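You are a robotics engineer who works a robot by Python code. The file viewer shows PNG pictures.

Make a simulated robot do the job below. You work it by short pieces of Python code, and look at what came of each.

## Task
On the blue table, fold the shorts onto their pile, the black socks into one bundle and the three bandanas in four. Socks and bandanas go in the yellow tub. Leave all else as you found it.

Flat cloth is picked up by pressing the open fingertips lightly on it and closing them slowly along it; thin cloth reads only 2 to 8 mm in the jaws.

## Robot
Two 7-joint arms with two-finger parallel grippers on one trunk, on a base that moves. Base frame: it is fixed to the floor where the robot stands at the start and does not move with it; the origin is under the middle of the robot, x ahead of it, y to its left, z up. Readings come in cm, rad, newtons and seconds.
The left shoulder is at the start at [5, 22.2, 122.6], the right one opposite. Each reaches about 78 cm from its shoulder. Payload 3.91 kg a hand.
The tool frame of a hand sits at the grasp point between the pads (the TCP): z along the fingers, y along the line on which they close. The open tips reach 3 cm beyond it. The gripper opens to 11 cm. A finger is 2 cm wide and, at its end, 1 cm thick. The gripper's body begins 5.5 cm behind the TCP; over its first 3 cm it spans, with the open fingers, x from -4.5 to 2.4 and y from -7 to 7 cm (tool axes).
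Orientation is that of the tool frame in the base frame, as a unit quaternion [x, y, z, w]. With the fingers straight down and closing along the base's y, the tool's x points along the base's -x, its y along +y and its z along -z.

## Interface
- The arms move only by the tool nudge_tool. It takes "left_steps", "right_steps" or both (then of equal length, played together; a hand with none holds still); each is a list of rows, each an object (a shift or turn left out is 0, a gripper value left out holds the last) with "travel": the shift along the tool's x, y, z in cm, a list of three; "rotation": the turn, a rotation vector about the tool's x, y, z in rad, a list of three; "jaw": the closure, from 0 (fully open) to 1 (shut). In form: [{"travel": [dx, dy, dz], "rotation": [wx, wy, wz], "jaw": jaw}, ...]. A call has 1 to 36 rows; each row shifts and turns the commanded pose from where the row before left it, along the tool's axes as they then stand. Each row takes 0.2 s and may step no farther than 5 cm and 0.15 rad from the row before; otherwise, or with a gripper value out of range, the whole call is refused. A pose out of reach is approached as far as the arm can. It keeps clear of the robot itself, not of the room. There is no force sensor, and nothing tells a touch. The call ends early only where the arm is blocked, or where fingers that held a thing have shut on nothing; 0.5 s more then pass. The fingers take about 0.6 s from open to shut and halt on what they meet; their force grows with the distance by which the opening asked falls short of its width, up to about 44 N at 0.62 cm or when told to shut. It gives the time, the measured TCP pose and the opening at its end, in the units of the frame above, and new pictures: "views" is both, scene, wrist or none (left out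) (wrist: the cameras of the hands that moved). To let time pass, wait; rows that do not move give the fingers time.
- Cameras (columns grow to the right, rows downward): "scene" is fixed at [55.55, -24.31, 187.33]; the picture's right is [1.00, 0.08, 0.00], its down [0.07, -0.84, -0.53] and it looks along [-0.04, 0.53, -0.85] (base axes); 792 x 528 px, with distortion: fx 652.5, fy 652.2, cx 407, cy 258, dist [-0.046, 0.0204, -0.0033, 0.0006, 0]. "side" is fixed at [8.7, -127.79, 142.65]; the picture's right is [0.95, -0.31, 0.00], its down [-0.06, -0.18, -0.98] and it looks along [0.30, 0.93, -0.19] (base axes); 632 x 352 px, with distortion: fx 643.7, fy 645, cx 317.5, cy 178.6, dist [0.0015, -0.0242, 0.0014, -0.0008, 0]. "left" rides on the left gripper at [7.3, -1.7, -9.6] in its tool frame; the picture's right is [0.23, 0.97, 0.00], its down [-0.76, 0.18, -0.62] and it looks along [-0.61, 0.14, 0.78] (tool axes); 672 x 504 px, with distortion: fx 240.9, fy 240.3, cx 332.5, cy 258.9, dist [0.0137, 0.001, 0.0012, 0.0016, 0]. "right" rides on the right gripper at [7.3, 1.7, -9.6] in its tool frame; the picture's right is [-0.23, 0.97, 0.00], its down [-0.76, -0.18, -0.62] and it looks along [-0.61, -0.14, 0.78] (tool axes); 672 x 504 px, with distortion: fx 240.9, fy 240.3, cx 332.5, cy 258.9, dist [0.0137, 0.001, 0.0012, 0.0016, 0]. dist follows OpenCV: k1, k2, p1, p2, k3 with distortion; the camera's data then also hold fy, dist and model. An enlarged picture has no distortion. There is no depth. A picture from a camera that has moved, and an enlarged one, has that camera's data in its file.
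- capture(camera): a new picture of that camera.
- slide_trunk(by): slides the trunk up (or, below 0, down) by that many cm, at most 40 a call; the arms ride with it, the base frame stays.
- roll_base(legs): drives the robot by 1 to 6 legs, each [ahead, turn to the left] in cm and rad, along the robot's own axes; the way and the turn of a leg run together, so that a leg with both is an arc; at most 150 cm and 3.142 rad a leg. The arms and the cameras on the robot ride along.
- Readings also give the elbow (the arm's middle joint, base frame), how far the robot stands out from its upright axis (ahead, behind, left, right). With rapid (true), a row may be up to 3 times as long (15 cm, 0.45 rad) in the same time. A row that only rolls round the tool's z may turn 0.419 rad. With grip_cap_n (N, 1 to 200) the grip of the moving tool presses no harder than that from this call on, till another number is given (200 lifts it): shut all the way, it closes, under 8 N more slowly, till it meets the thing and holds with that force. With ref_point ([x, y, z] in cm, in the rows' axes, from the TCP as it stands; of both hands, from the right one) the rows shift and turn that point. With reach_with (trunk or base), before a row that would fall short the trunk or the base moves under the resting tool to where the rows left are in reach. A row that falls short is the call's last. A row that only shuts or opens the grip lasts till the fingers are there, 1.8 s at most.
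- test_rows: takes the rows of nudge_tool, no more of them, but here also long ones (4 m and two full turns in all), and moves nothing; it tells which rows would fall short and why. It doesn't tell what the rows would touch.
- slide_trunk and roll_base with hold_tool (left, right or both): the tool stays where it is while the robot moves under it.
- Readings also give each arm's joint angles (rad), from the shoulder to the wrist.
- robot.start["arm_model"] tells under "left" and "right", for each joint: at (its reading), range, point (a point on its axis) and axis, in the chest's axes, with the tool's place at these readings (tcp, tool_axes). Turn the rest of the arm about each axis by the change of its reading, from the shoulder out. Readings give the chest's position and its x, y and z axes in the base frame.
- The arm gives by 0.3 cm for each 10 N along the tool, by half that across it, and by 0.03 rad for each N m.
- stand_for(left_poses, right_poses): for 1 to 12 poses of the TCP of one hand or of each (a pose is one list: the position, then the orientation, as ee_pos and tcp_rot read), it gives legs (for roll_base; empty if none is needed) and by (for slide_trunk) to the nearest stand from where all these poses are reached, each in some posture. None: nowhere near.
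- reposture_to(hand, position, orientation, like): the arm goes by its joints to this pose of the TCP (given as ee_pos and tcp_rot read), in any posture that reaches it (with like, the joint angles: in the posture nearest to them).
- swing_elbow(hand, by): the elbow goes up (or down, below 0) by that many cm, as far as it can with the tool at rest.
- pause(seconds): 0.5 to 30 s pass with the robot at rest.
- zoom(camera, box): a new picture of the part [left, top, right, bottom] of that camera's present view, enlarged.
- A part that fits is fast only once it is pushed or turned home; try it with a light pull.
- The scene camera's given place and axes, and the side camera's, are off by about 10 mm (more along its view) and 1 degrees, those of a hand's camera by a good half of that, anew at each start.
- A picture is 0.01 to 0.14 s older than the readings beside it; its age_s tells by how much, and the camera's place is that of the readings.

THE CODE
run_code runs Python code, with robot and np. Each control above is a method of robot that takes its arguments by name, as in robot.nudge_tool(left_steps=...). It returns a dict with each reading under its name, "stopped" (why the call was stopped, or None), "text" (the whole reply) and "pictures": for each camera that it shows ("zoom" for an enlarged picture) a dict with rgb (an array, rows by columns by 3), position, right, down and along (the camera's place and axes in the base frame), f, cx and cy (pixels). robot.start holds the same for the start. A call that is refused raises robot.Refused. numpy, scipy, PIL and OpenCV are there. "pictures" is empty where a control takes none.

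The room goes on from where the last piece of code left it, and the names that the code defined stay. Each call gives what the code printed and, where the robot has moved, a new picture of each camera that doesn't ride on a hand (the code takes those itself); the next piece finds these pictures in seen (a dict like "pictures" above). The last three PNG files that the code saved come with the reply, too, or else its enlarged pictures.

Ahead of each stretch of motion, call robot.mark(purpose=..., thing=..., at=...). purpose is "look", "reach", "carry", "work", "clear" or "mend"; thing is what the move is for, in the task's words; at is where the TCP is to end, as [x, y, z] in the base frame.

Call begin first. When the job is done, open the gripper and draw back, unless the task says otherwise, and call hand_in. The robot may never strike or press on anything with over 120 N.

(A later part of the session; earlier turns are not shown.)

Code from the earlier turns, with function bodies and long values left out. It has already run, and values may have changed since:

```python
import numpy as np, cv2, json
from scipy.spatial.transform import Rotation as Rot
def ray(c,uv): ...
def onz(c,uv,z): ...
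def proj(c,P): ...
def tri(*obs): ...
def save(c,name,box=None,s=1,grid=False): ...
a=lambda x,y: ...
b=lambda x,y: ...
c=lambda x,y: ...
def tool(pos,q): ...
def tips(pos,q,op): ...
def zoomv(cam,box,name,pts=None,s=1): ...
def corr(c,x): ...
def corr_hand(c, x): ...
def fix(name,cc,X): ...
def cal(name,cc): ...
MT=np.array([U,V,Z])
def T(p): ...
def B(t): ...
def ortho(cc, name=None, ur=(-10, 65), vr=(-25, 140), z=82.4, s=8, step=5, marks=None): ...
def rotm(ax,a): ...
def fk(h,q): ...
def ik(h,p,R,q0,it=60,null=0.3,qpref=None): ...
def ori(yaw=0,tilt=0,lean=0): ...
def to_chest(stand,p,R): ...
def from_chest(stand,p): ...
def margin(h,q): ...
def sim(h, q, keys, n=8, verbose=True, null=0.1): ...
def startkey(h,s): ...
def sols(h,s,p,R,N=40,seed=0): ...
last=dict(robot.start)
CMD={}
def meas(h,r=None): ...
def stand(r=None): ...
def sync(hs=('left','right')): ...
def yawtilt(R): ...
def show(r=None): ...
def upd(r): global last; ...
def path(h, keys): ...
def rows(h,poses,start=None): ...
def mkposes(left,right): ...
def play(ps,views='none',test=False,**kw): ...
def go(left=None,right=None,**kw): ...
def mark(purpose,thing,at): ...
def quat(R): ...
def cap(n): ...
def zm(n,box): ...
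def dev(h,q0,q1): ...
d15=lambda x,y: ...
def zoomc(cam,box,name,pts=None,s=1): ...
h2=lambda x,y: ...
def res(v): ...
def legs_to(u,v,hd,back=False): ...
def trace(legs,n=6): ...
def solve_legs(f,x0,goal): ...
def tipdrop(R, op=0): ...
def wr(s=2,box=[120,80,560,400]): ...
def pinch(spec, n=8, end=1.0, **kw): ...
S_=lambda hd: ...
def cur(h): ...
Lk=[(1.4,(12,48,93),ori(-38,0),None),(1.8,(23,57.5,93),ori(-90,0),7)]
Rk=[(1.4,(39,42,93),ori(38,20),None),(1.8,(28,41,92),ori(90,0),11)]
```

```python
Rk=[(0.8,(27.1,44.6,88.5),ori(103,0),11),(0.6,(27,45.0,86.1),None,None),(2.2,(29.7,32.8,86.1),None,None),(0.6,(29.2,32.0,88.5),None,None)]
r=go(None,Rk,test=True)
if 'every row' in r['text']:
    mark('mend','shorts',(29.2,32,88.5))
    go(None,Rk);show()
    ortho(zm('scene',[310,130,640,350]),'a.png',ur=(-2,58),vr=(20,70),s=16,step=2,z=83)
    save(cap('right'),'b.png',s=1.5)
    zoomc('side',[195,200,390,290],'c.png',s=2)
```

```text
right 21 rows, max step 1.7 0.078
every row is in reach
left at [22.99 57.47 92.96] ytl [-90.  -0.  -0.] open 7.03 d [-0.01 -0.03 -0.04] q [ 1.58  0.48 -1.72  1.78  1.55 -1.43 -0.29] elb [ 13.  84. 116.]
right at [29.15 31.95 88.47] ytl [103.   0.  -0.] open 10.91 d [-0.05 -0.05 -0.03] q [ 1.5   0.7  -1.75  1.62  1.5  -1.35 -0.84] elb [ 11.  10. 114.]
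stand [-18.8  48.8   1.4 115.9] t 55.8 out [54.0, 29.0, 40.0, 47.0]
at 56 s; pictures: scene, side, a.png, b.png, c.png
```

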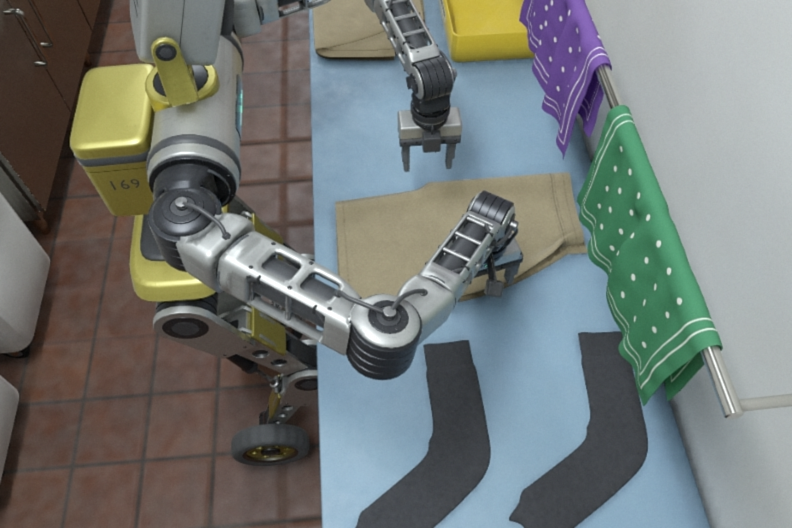

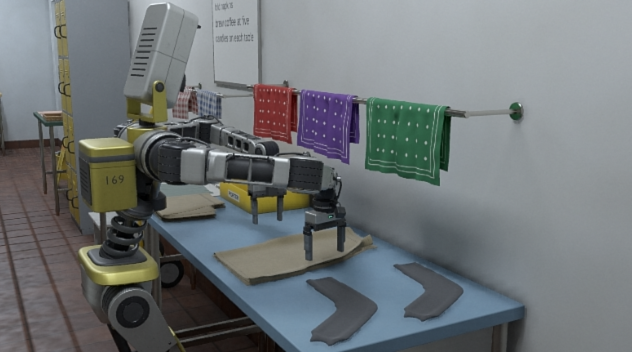

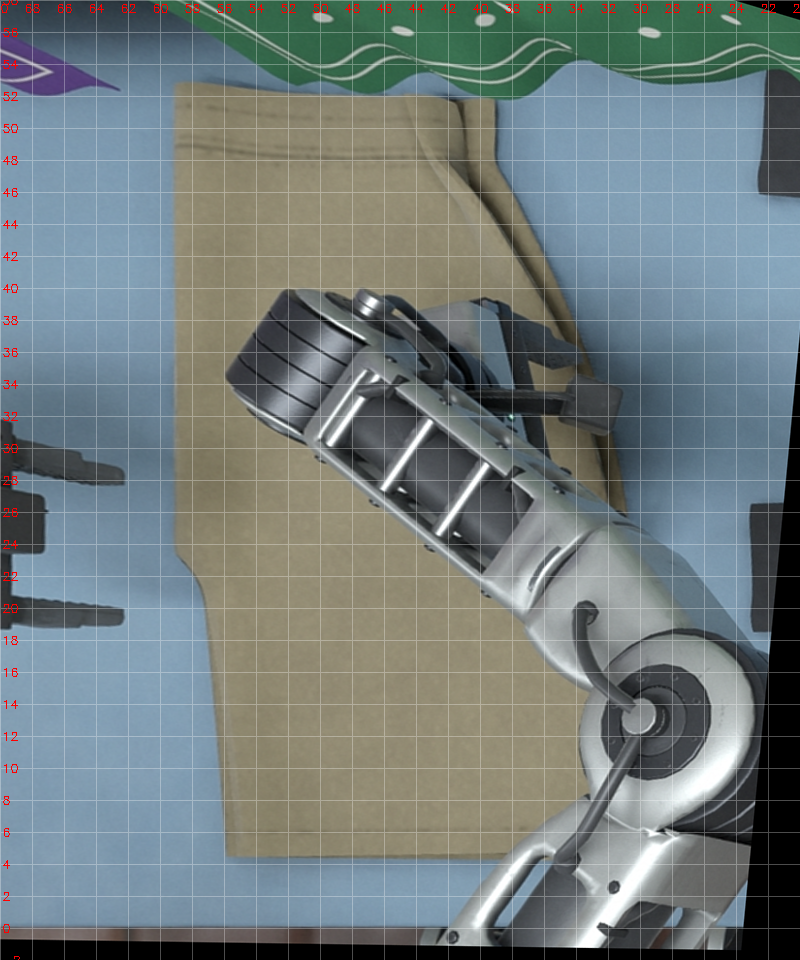

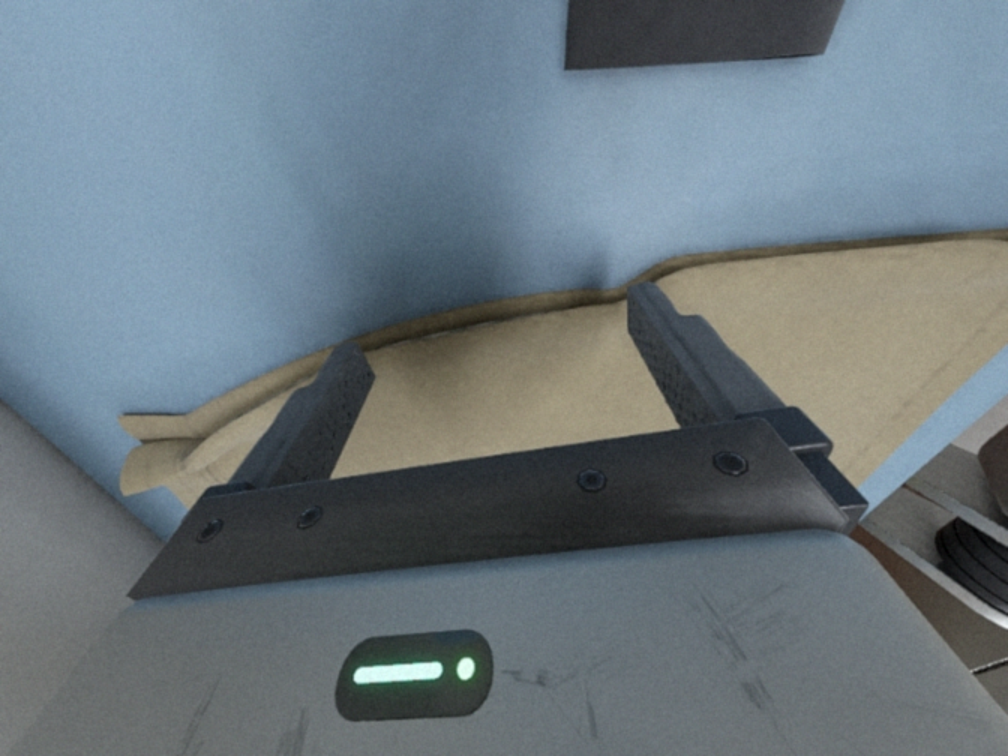

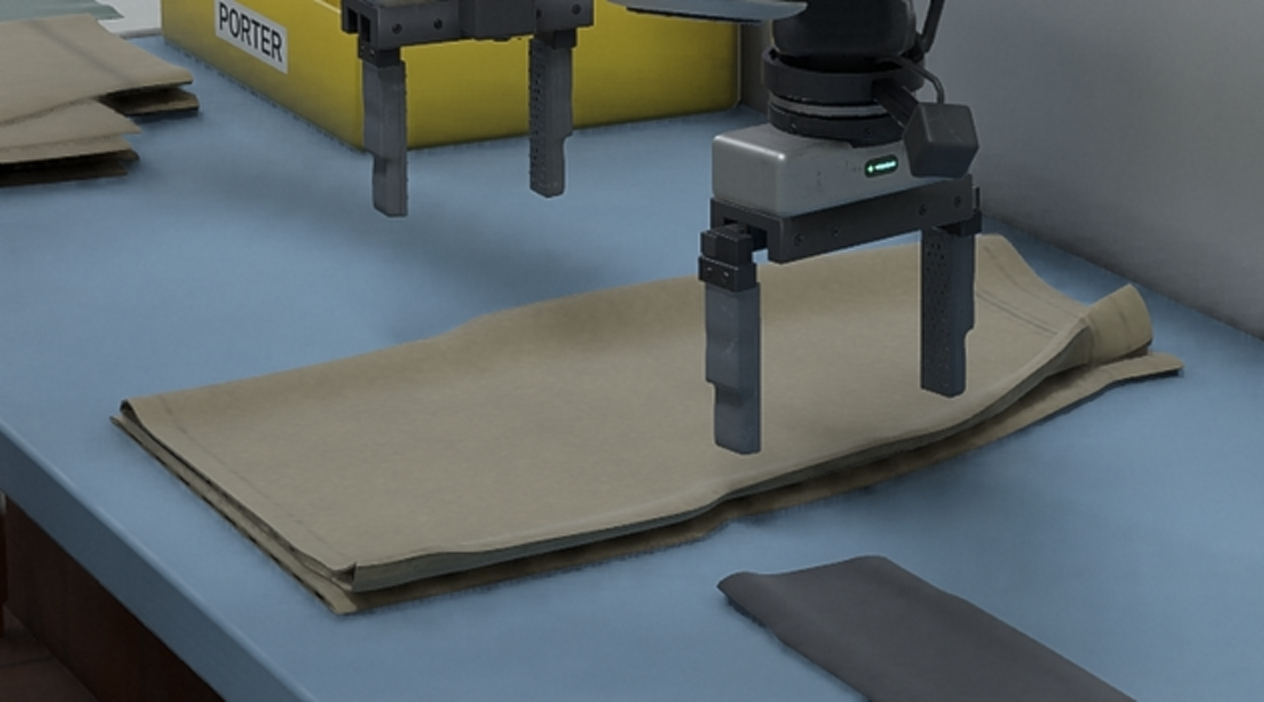

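```python
Lk=[(0.8,(25.2,56.2,88),ori(-90,0),8),(0.8,(25.2,56,85.3),None,None)]
Rk=[(0.8,(25.4,34,87.6),ori(90,0),8),(0.8,(25.2,34.2,85.3),None,None)]
mark('reach','shorts',(25.2,34.2,85.3))
go(Lk,Rk);show();wr()
```

```text
left at [25.23 56.02 85.57] ytl [-90.   0.   0.] open 8.02 d [0.03 0.02 0.27] q [ 1.46  0.37 -1.8   1.59  1.45 -1.31 -0.35] elb [ 14.  81. 112.]
right at [25.25 34.17 85.48] ytl [90.  0. -0.] open 7.98 d [ 0.05 -0.03  0.18] q [ 1.43  0.7  -1.77  1.75  1.41 -1.31 -0.46] elb [ 11.  10. 112.]
stand [-18.8  48.8   1.4 116. ] t 57.8 out [50.0, 29.0, 38.0, 46.0]
at 58 s; pictures: scene, side, l.png, r.png
```

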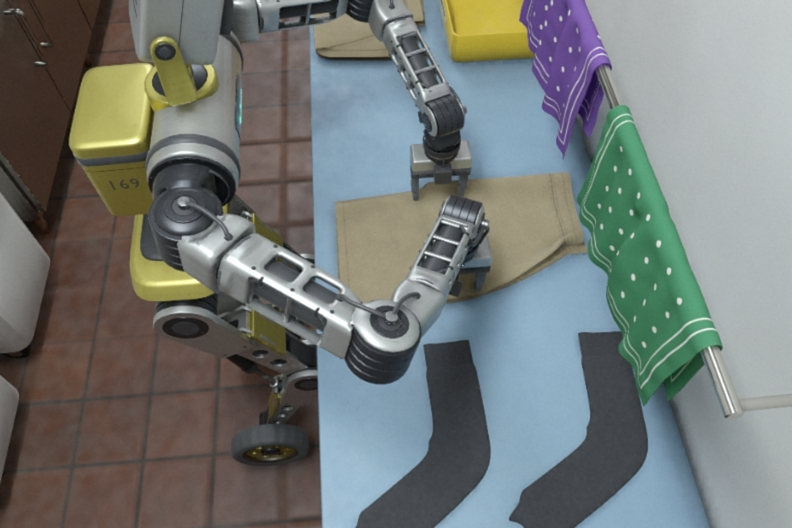

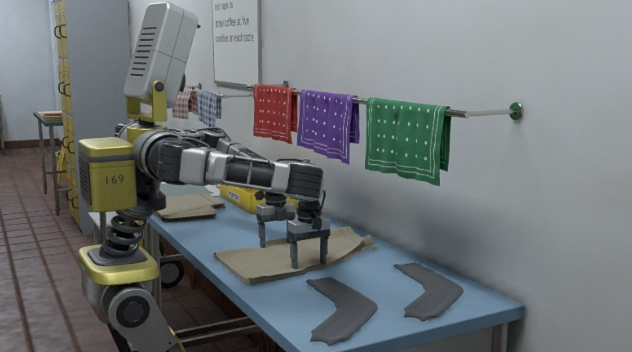

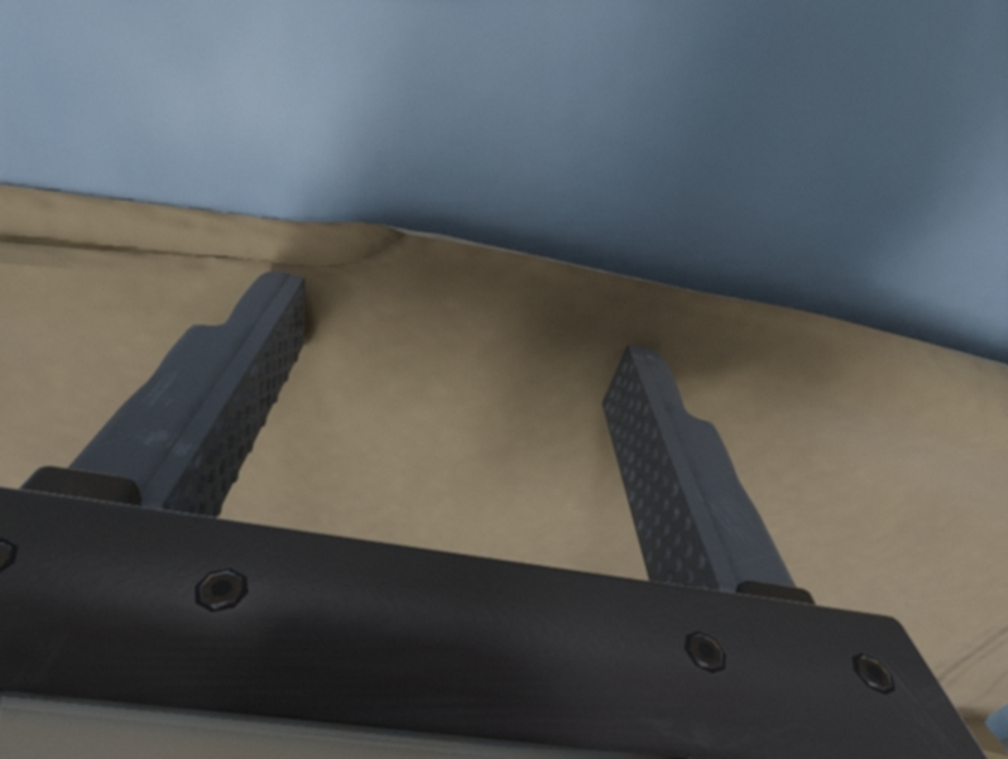

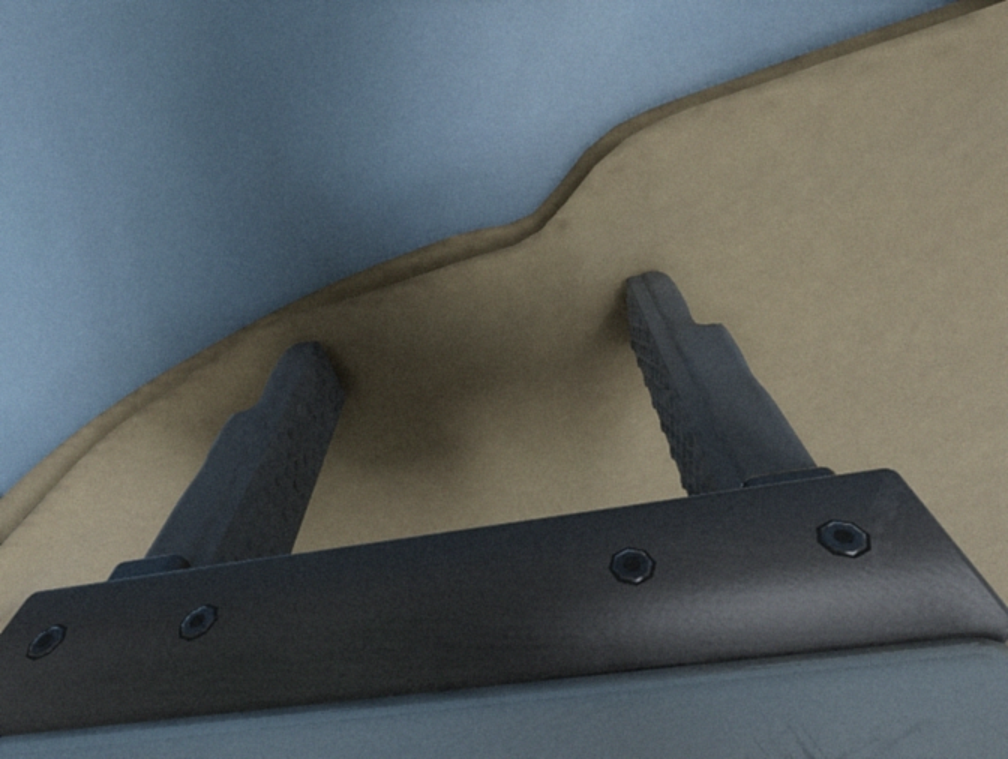

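```python
mark('work','shorts',(25.2,34.2,85.3))
def jaws(hs,o1,n,dz=0,shut=False):
    ps={}
    for h in hs:
        p,R,o=CMD[h];ps[h]=[(p+np.array([0,0,dz])*min(1,(i+1)/2),R,oo) for i,oo in enumerate(np.linspace(o,o1,n+1)[1:])]
        if shut: ps[h]+=[(ps[h][-1][0],R,0.)]*2
    return play(ps)
jaws(('left','right'),5.0,6,dz=-0.08);show();wr()
zoomc('side',[195,200,390,290],'c.png',s=2)
```

```text
left at [25.22 55.93 85.56] ytl [-90.   0.   0.] open 4.86 d [ 0.02 -0.07  0.34] q [ 1.45  0.38 -1.8   1.59  1.45 -1.3  -0.35] elb [ 14.  81. 112.]
right at [25.21 34.23 85.45] ytl [90.  0. -0.] open 4.83 d [0.01 0.03 0.23] q [ 1.43  0.7  -1.77  1.75  1.41 -1.31 -0.46] elb [ 11.  10. 112.]
stand [-18.8  48.8   1.3 116. ] t 60.4 out [50.0, 29.0, 38.0, 46.0]
at 60 s; pictures: scene, side, l.png, r.png, c.png
```

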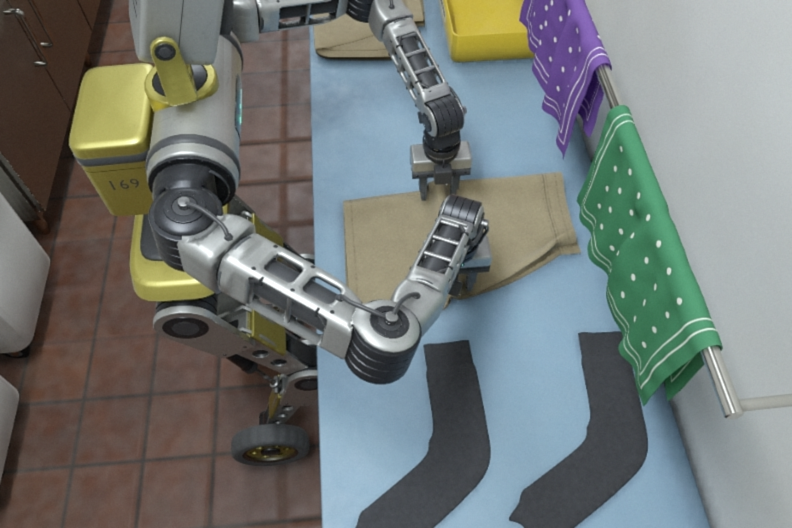

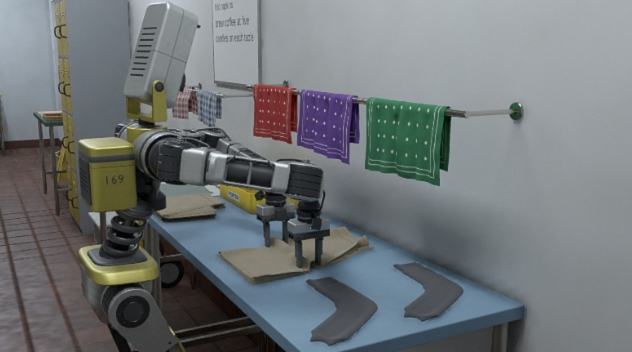

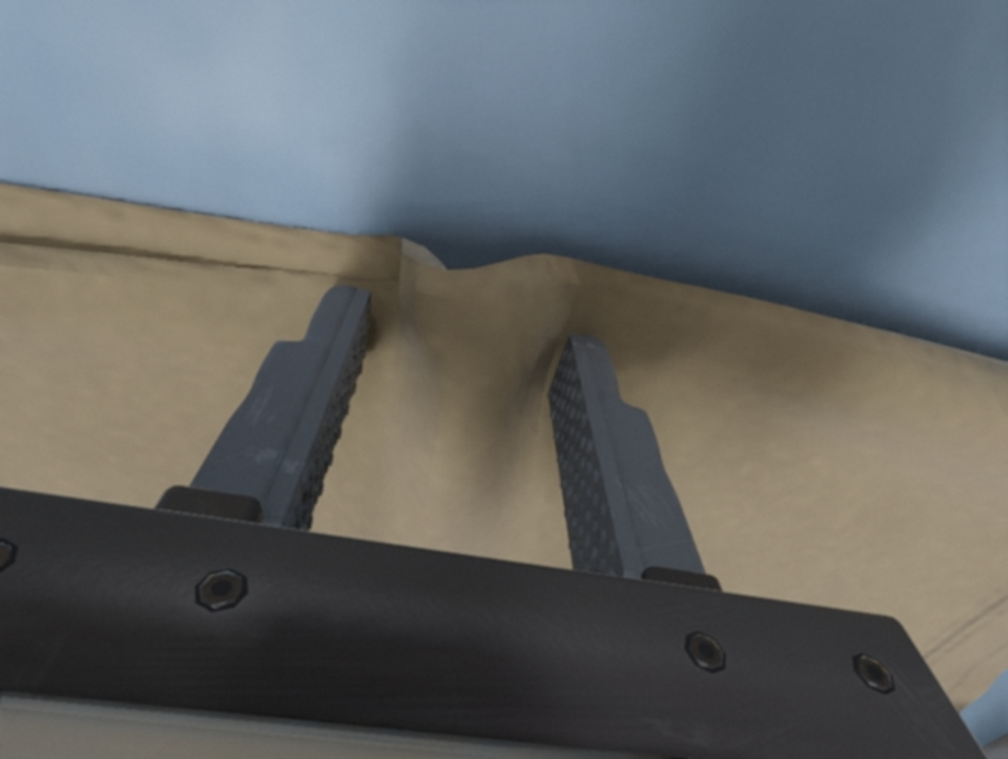

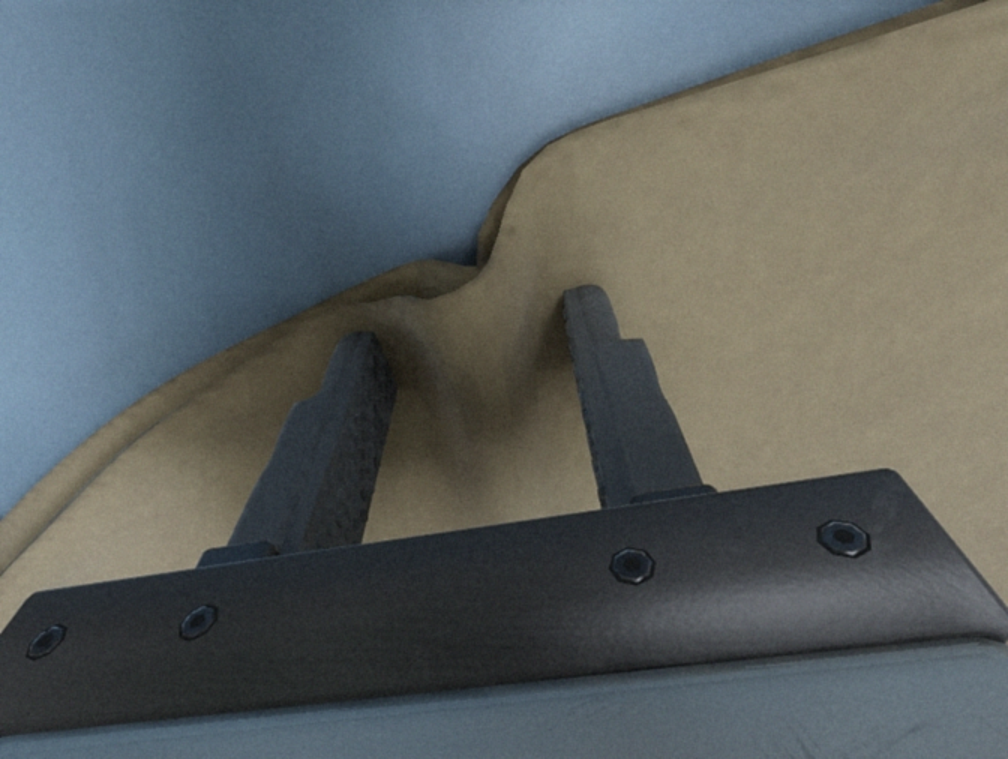

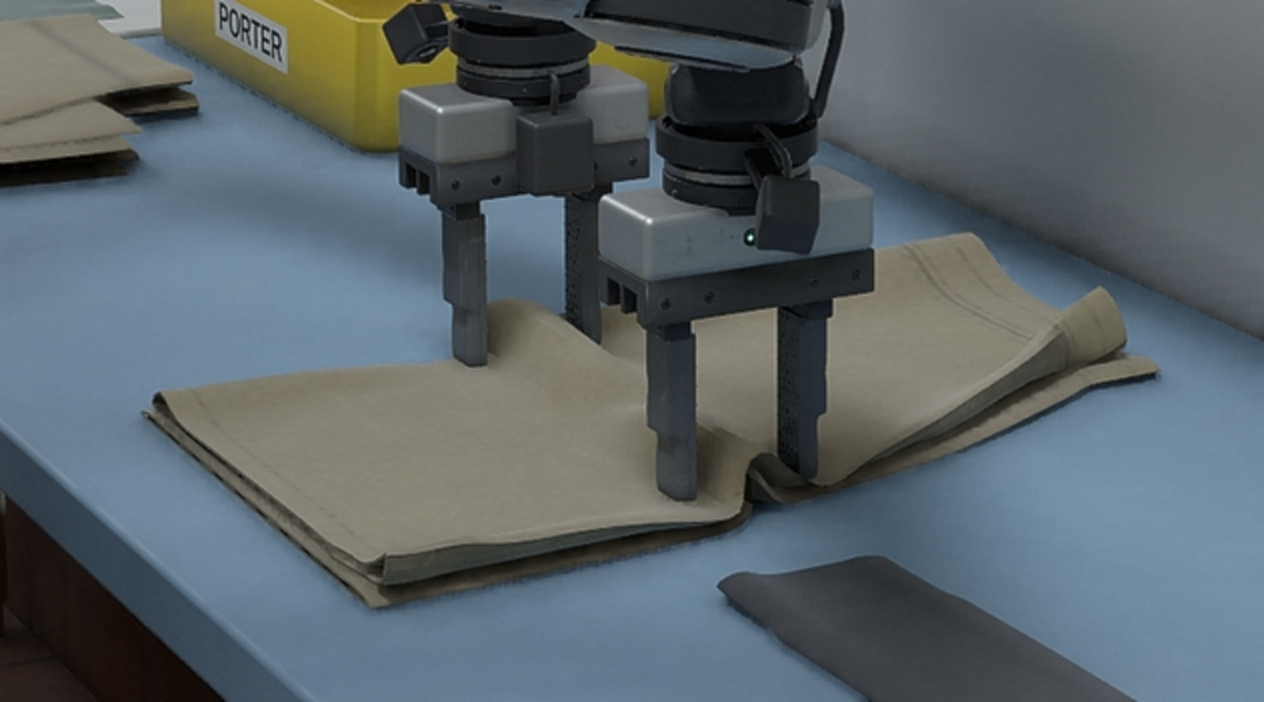

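```python
jaws(('left','right'),1.6,6,shut=True);show()
if min(last['left_opening'],last['right_opening'])>0.75:
    mark('carry','shorts',(22,34.2,114))
    Lk=[(0.8,(25.2,56,90),None,None),(2.2,(23,56,114),ori(-90,0,18),None)]
    Rk=[(0.8,(25.2,34.2,90),None,None),(2.2,(23,34.2,114),ori(90,0,-18),None)]
    go(Lk,Rk);show()
wr()
zoomc('side',[180,100,400,290],'c.png',s=2)
```

```text
left at [25.29 55.92 85.58] ytl [-90.   0.   0.] open 0.99 d [ 0.09 -0.08  0.36] q [ 1.45  0.37 -1.79  1.59  1.45 -1.3  -0.35] elb [ 14.  81. 112.]
right at [25.21 34.24 85.59] ytl [90.  0. -0.] open 1.03 d [0.01 0.04 0.37] q [ 1.43  0.7  -1.77  1.76  1.4  -1.3  -0.45] elb [ 11.  10. 112.]
stand [-18.8  48.8   1.3 116. ] t 63.9 out [50.0, 29.0, 38.0, 46.0]
left at [ 22.99  55.91 114.01] ytl [-90.  -0.  18.] open 0.91 d [-0.01 -0.09  0.01] q [ 1.98  0.46 -1.49  1.85  1.69 -1.67 -0.2 ] elb [ 11.  84. 127.]
right at [ 23.03  34.14 113.97] ytl [ 90.  -0. -18.] open 0.95 d [ 0.03 -0.06 -0.03] q [ 1.98  0.8  -1.48  2.    1.7  -1.7  -0.33] elb [  8.   8. 125.]
stand [-18.8  48.8   1.3 116. ] t 67.3 out [46.0, 29.0, 39.0, 48.0]
at 68 s; pictures: scene, side, l.png, r.png, c.png
```

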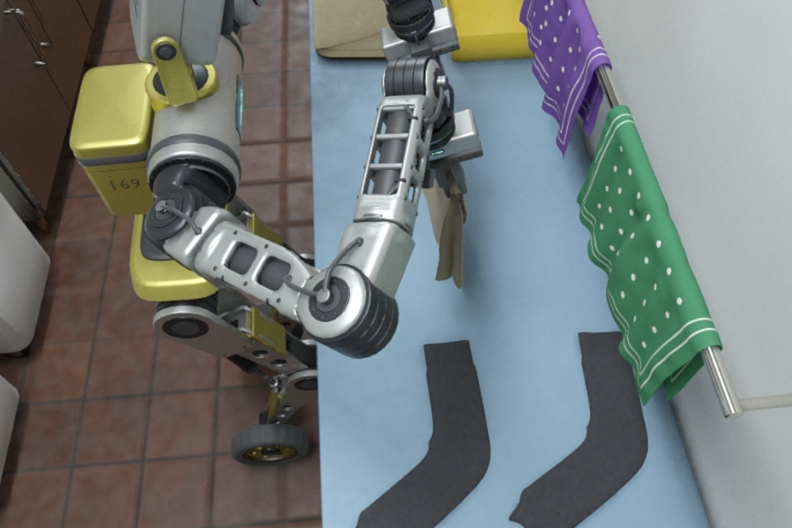

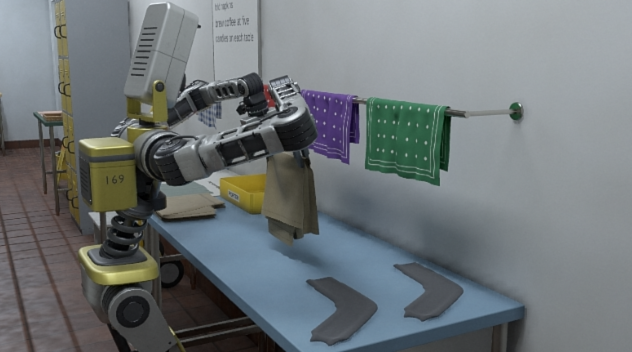

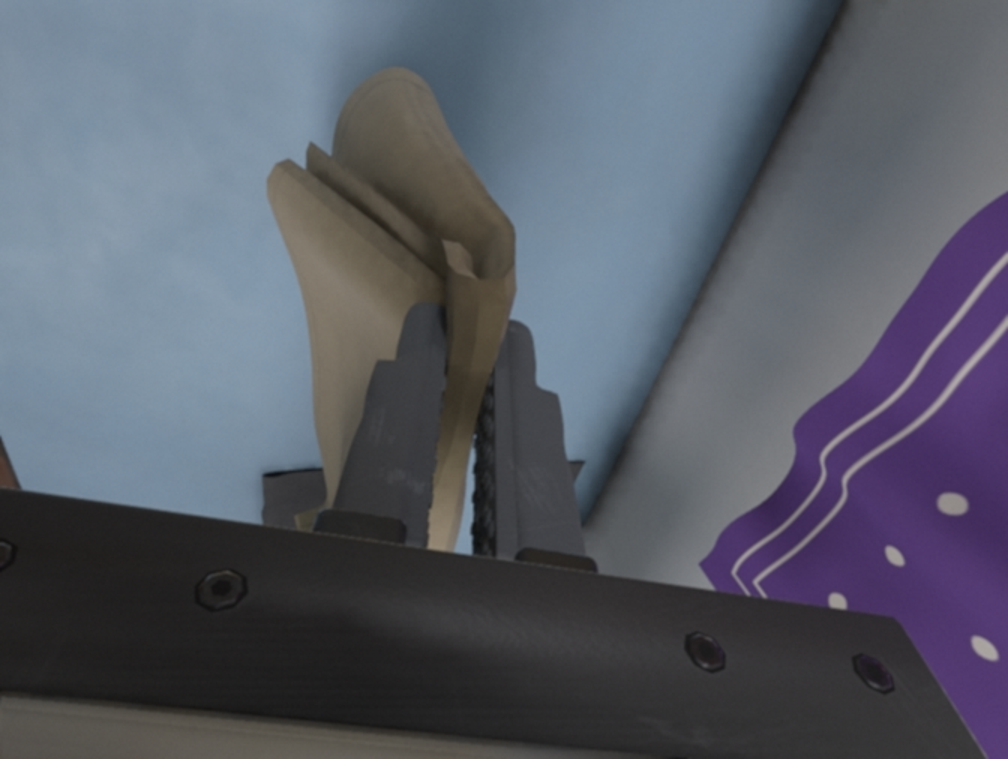

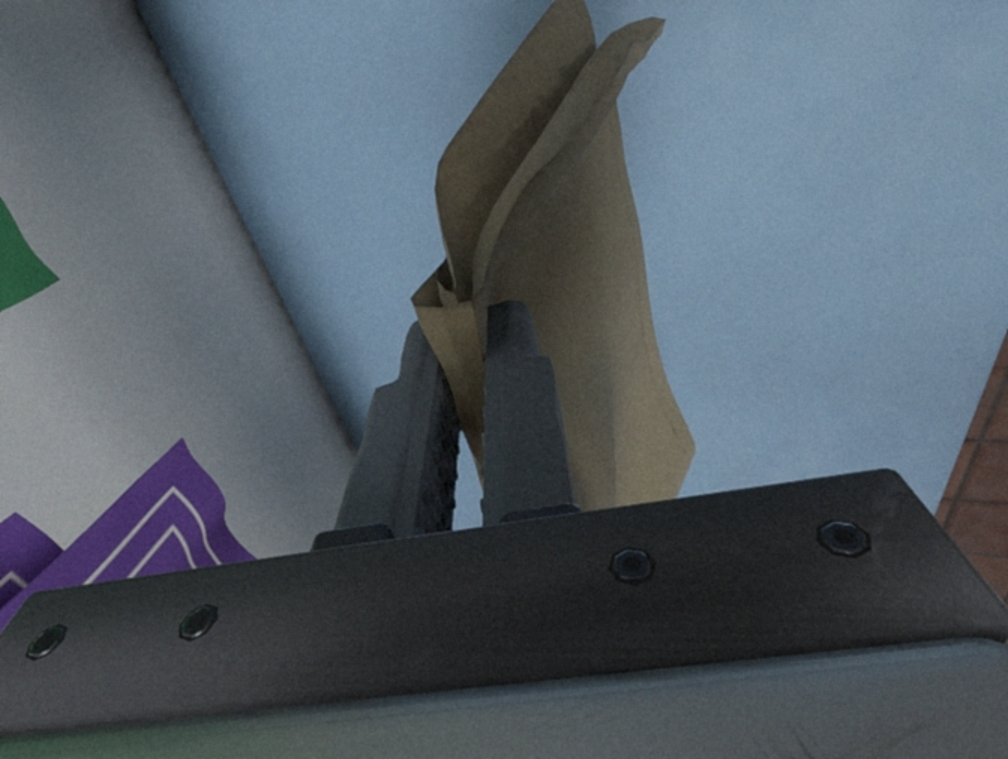

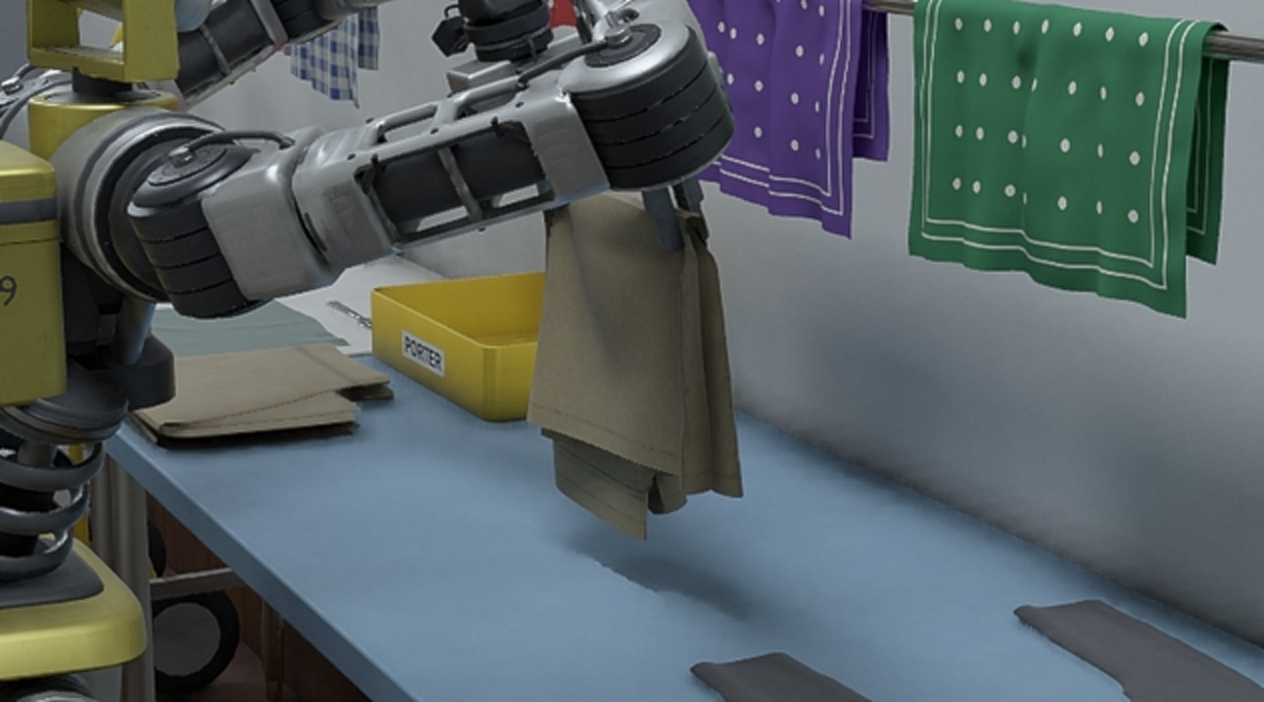

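```python
zz=zm('side',[180,100,400,290]);rr=ray(zz,[(647/2,540/2)])[0]
for u in(22,24,26):
    o=T(zz['position']);d=MT@rr;print(o+d*(u-o[0])/d[0])
sP=(-30,98,15,116)
def carried(h,s):
    pc,Rc_=to_chest(stand(),CMD[h][0],CMD[h][1]);Rz=Rot.from_euler('z',s[2],degrees=True).as_matrix();return (s,from_chest(s,pc),Rz@Rc_)
for h,v,sg in(('left',125.7,1),('right',103.9,-1)):
    k0=carried(h,sP);print(k0[1])
    sim(h,last[h+'_joint angles'],[k0]+[(sP,(u,v,z),ori(-90*sg,0,sg*l)) for u,z,l in[(28,113,20),(20,103,30),(10,94,42),(3,88,50)]],null=.03)
lg=solve_legs(lambda x:[[x[0],1.55],[x[1],0],[8,x[2]]],[-17,55,-1.3],np.array(sP[:3]));print(lg,trace(lg,3))
```

```text
[22.   36.76 87.77]
[24.   40.82 86.35]
[26.   44.87 84.93]
[  8.87 114.86 113.98]
l [ 28.  125.7 113. ] q [ 1.84  0.27 -1.55  0.88  1.59 -1.48 -1.21] err 0.00 marg 0.37 elb [ -5. 134. 124.] wr [ 21. 126. 131.] ext 54.7
l [ 20.  125.7 103. ] q [ 1.7   0.68 -1.63  1.69  1.3  -1.2  -0.76] err 0.00 marg 0.57 elb [-12. 144. 119.] wr [ 10. 126. 119.] ext 41.8
l [ 10.  125.7  94. ] q [ 1.45  0.99 -1.73  2.22  0.66 -1.06 -0.33] err 0.00 marg 0.30 elb [-20. 148. 113.] wr [ -3. 126. 108.] ext 29.7
l [  3.  125.7  88. ] q [ 1.11  1.14 -1.79  2.38  0.03 -1.03 -0.09] err 0.00 marg 0.13 elb [-26. 149. 109.] wr [-12. 126. 100.] ext 25.5
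[ 14.03  93.68 113.98]
r [ 28.  103.9 113. ] q [ 1.92  0.29 -1.63  1.19  1.54 -1.59 -0.43] err 0.00 marg 0.33 elb [  9.  78. 126.] wr [ 21. 104. 131.] ext 50.7
r [ 20.  103.9 103. ] q [ 1.84  0.41 -1.78  1.79  1.27 -1.46  0.1 ] err 0.00 marg 0.44 elb [  9.  75. 123.] wr [ 10. 104. 119.] ext 39.8
r [ 10.  103.9  94. ] q [ 1.71  0.23 -1.98  2.13  0.89 -1.62  0.68] err 0.00 marg 0.38 elb [ 10.  81. 119.] wr [ -3. 104. 108.] ext 31.9
r [  3.  103.9  88. ] q [ 1.54 -0.04 -2.17  2.15  0.73 -1.85  1.03] err 0.00 marg 0.15 elb [  8.  88. 114.] wr [-12. 104. 100.] ext 31.5
[[-24.78403168267288, 1.55], [59.31723847521992, 0.0], [8.0, -1.3114146424076385]] [[-26.61  46.53  30.93]
 [-32.31  40.68  60.54]
 [-34.38  32.77  90.14]
 [-34.43  52.55  90.14]
 [-34.47  72.32  90.14]
 [-34.52  92.09  90.14]
 [-33.96  94.68  65.09]
 [-32.35  96.78  40.05]
 [-30.    98.    15.  ]]
at 71 s; pictures: 102_zoom.png
```

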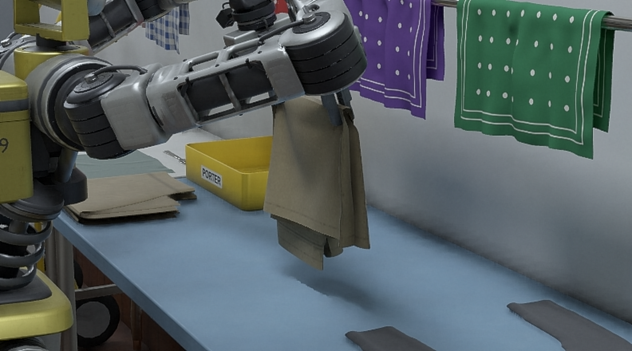

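```python
lg=solve_legs(lambda x:[[x[0],1.55],[x[1],0],[3,x[2]]],[-17,55,-1.3],np.array(sP[:3]));print(lg)
mark('carry','shorts',(28,103.9,114))
upd(robot.roll_base(legs=lg));sync();show();wr(box=[0,0,672,504])
```

```text
[[-20.296831292532687, 1.55], [60.10802721003878, 0.0], [3.0, -1.3114146424076383]]
left at [  8.62 114.73 113.98] ytl [-76.  -0.  18.] open 0.72 d [0. 0. 0.] q [ 1.97  0.46 -1.48  1.85  1.68 -1.66 -0.2 ] elb [-10. 139. 127.]
right at [ 13.91  93.58 113.95] ytl [104.  -0. -18.] open 0.91 d [0. 0. 0.] q [ 1.97  0.8  -1.47  2.01  1.69 -1.7  -0.33] elb [  6.  64. 125.]
stand [-30.2  98.3  15.4 116. ] t 81.3 out [45.0, 29.0, 39.0, 48.0]
at 82 s; pictures: scene, side, l.png, r.png
```

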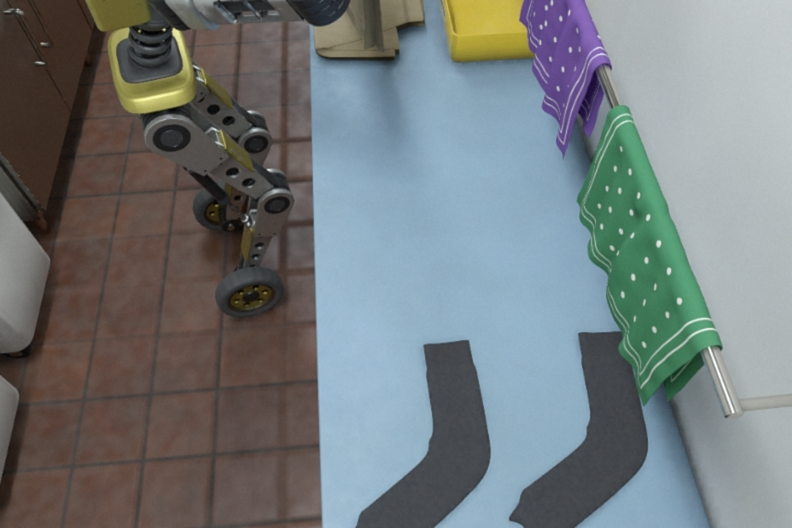

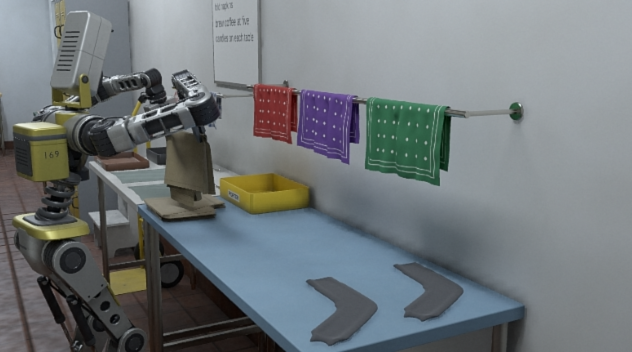

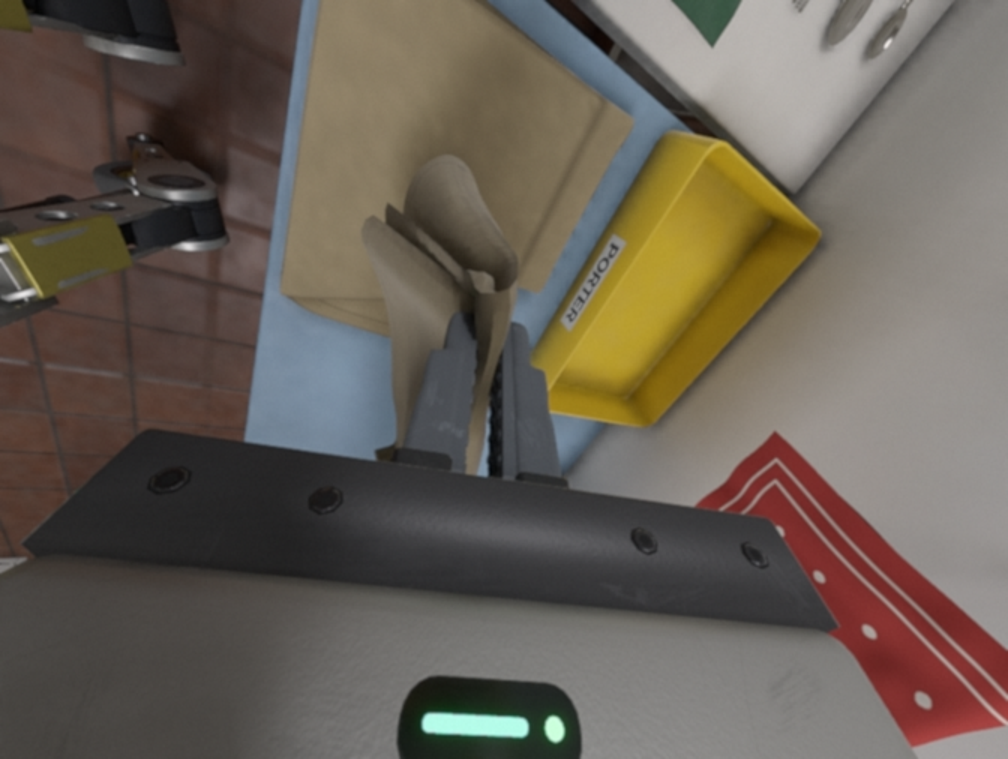

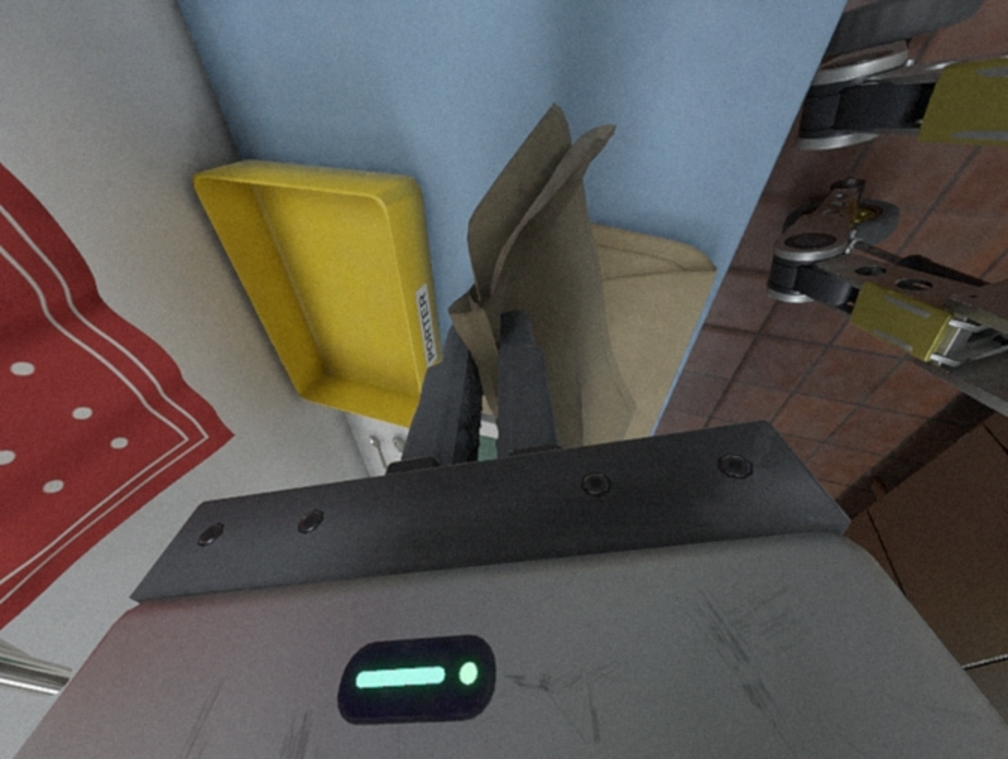

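```python
Lp=cap('left');Rp=cap('right')
ortho(Lp,'a.png',ur=(-4,60),vr=(90,140),s=14,step=2,z=84.4)
ortho(Lp,'b.png',ur=(-4,60),vr=(90,140),s=14,step=2,z=90.2)
zoomc('side',[130,110,330,240],'c.png',s=2)
```

```text
at 83 s; pictures: a.png, b.png, c.png
```

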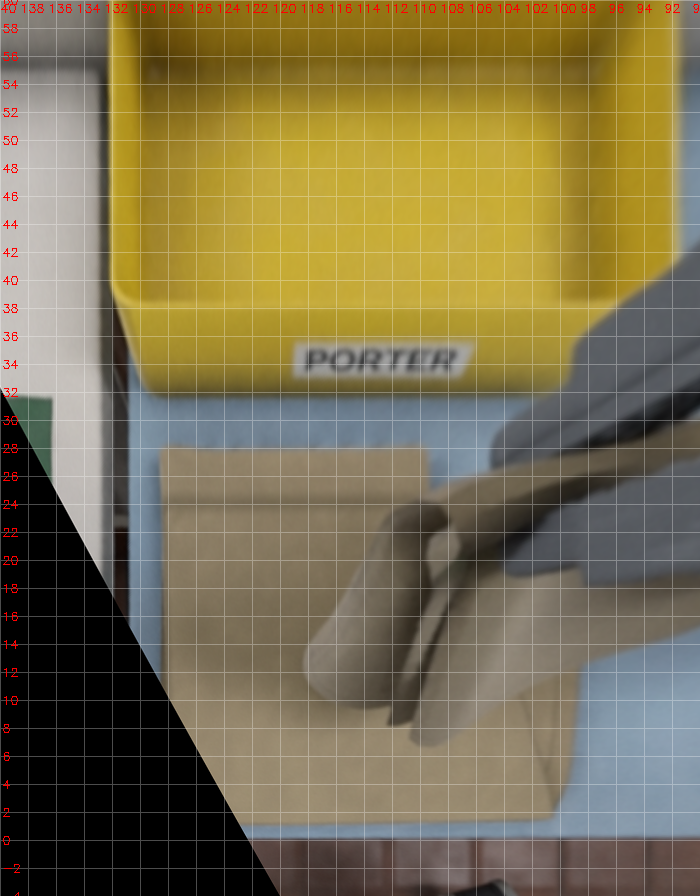

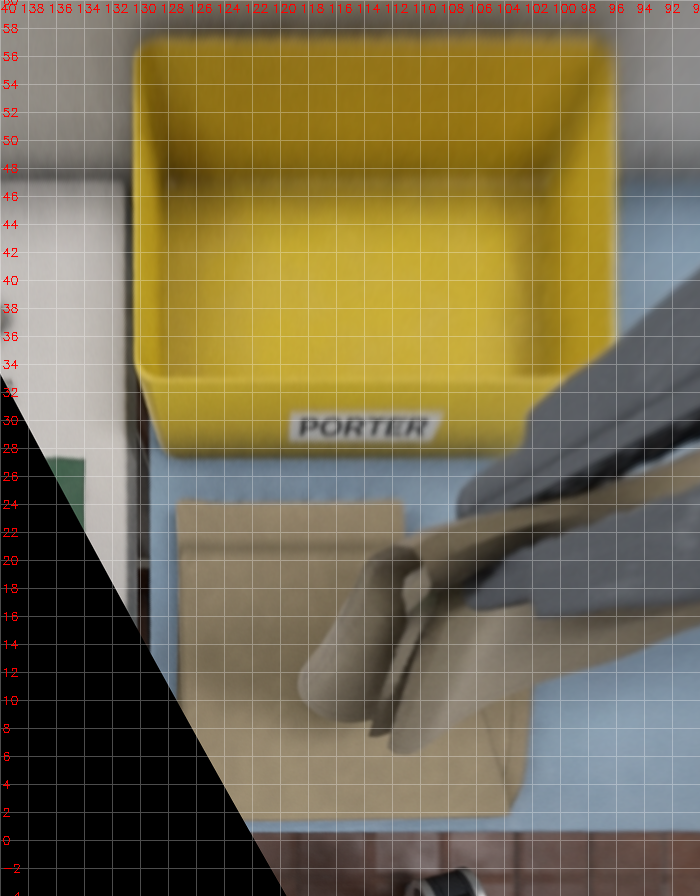

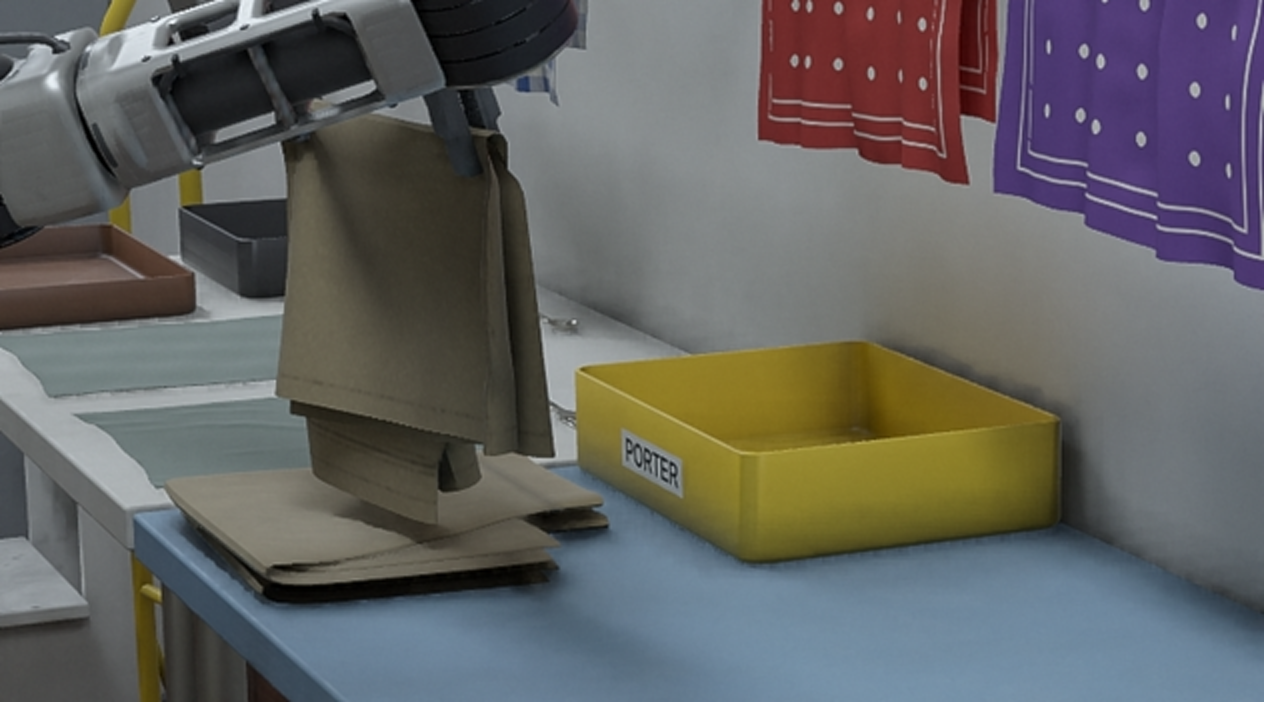

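```python
def both(seq,vl,vr):
    return ([(dt,(u,vl,z),ori(-90,0,l),o) for dt,u,z,l,o in seq],[(dt,(u,vr,z),ori(90,0,-l),o) for dt,u,z,l,o in seq])
Lk,Rk=both([(2.0,28,114.5,20,None),(0.8,26.5,111.5,21,None),(1.0,19.5,105.5,28,None),(1.2,10.5,97,40,None)],125.6,103.9)
r=go(Lk,Rk,test=True)
if 'every row' in r['text']:
    mark('carry','shorts',(2.7,103.9,88.3))
    go(Lk,Rk);show();wr(box=[0,0,672,504])
    zoomc('side',[130,130,300,240],'c.png',s=2)
```

```text
left 25 rows, max step 3.3 0.046
right 25 rows, max step 2.7 0.046
every row is in reach
left at [ 10.46 125.59  96.95] ytl [-90.  -0.  40.] open 0.72 d [-0.04 -0.01 -0.05] q [ 1.53  0.95 -1.7   2.2   0.82 -1.11 -0.4 ] elb [-19. 148. 115.]
right at [ 10.43 103.88  97.  ] ytl [ 90.  -0. -40.] open 0.91 d [-0.07 -0.02  0.  ] q [ 1.72  0.3  -1.87  2.15  0.96 -1.66  0.58] elb [ 10.  79. 120.]
stand [-30.2  98.3  15.4 116. ] t 88.0 out [50.0, 29.0, 51.0, 36.0]
at 88 s; pictures: scene, side, l.png, r.png, c.png
```

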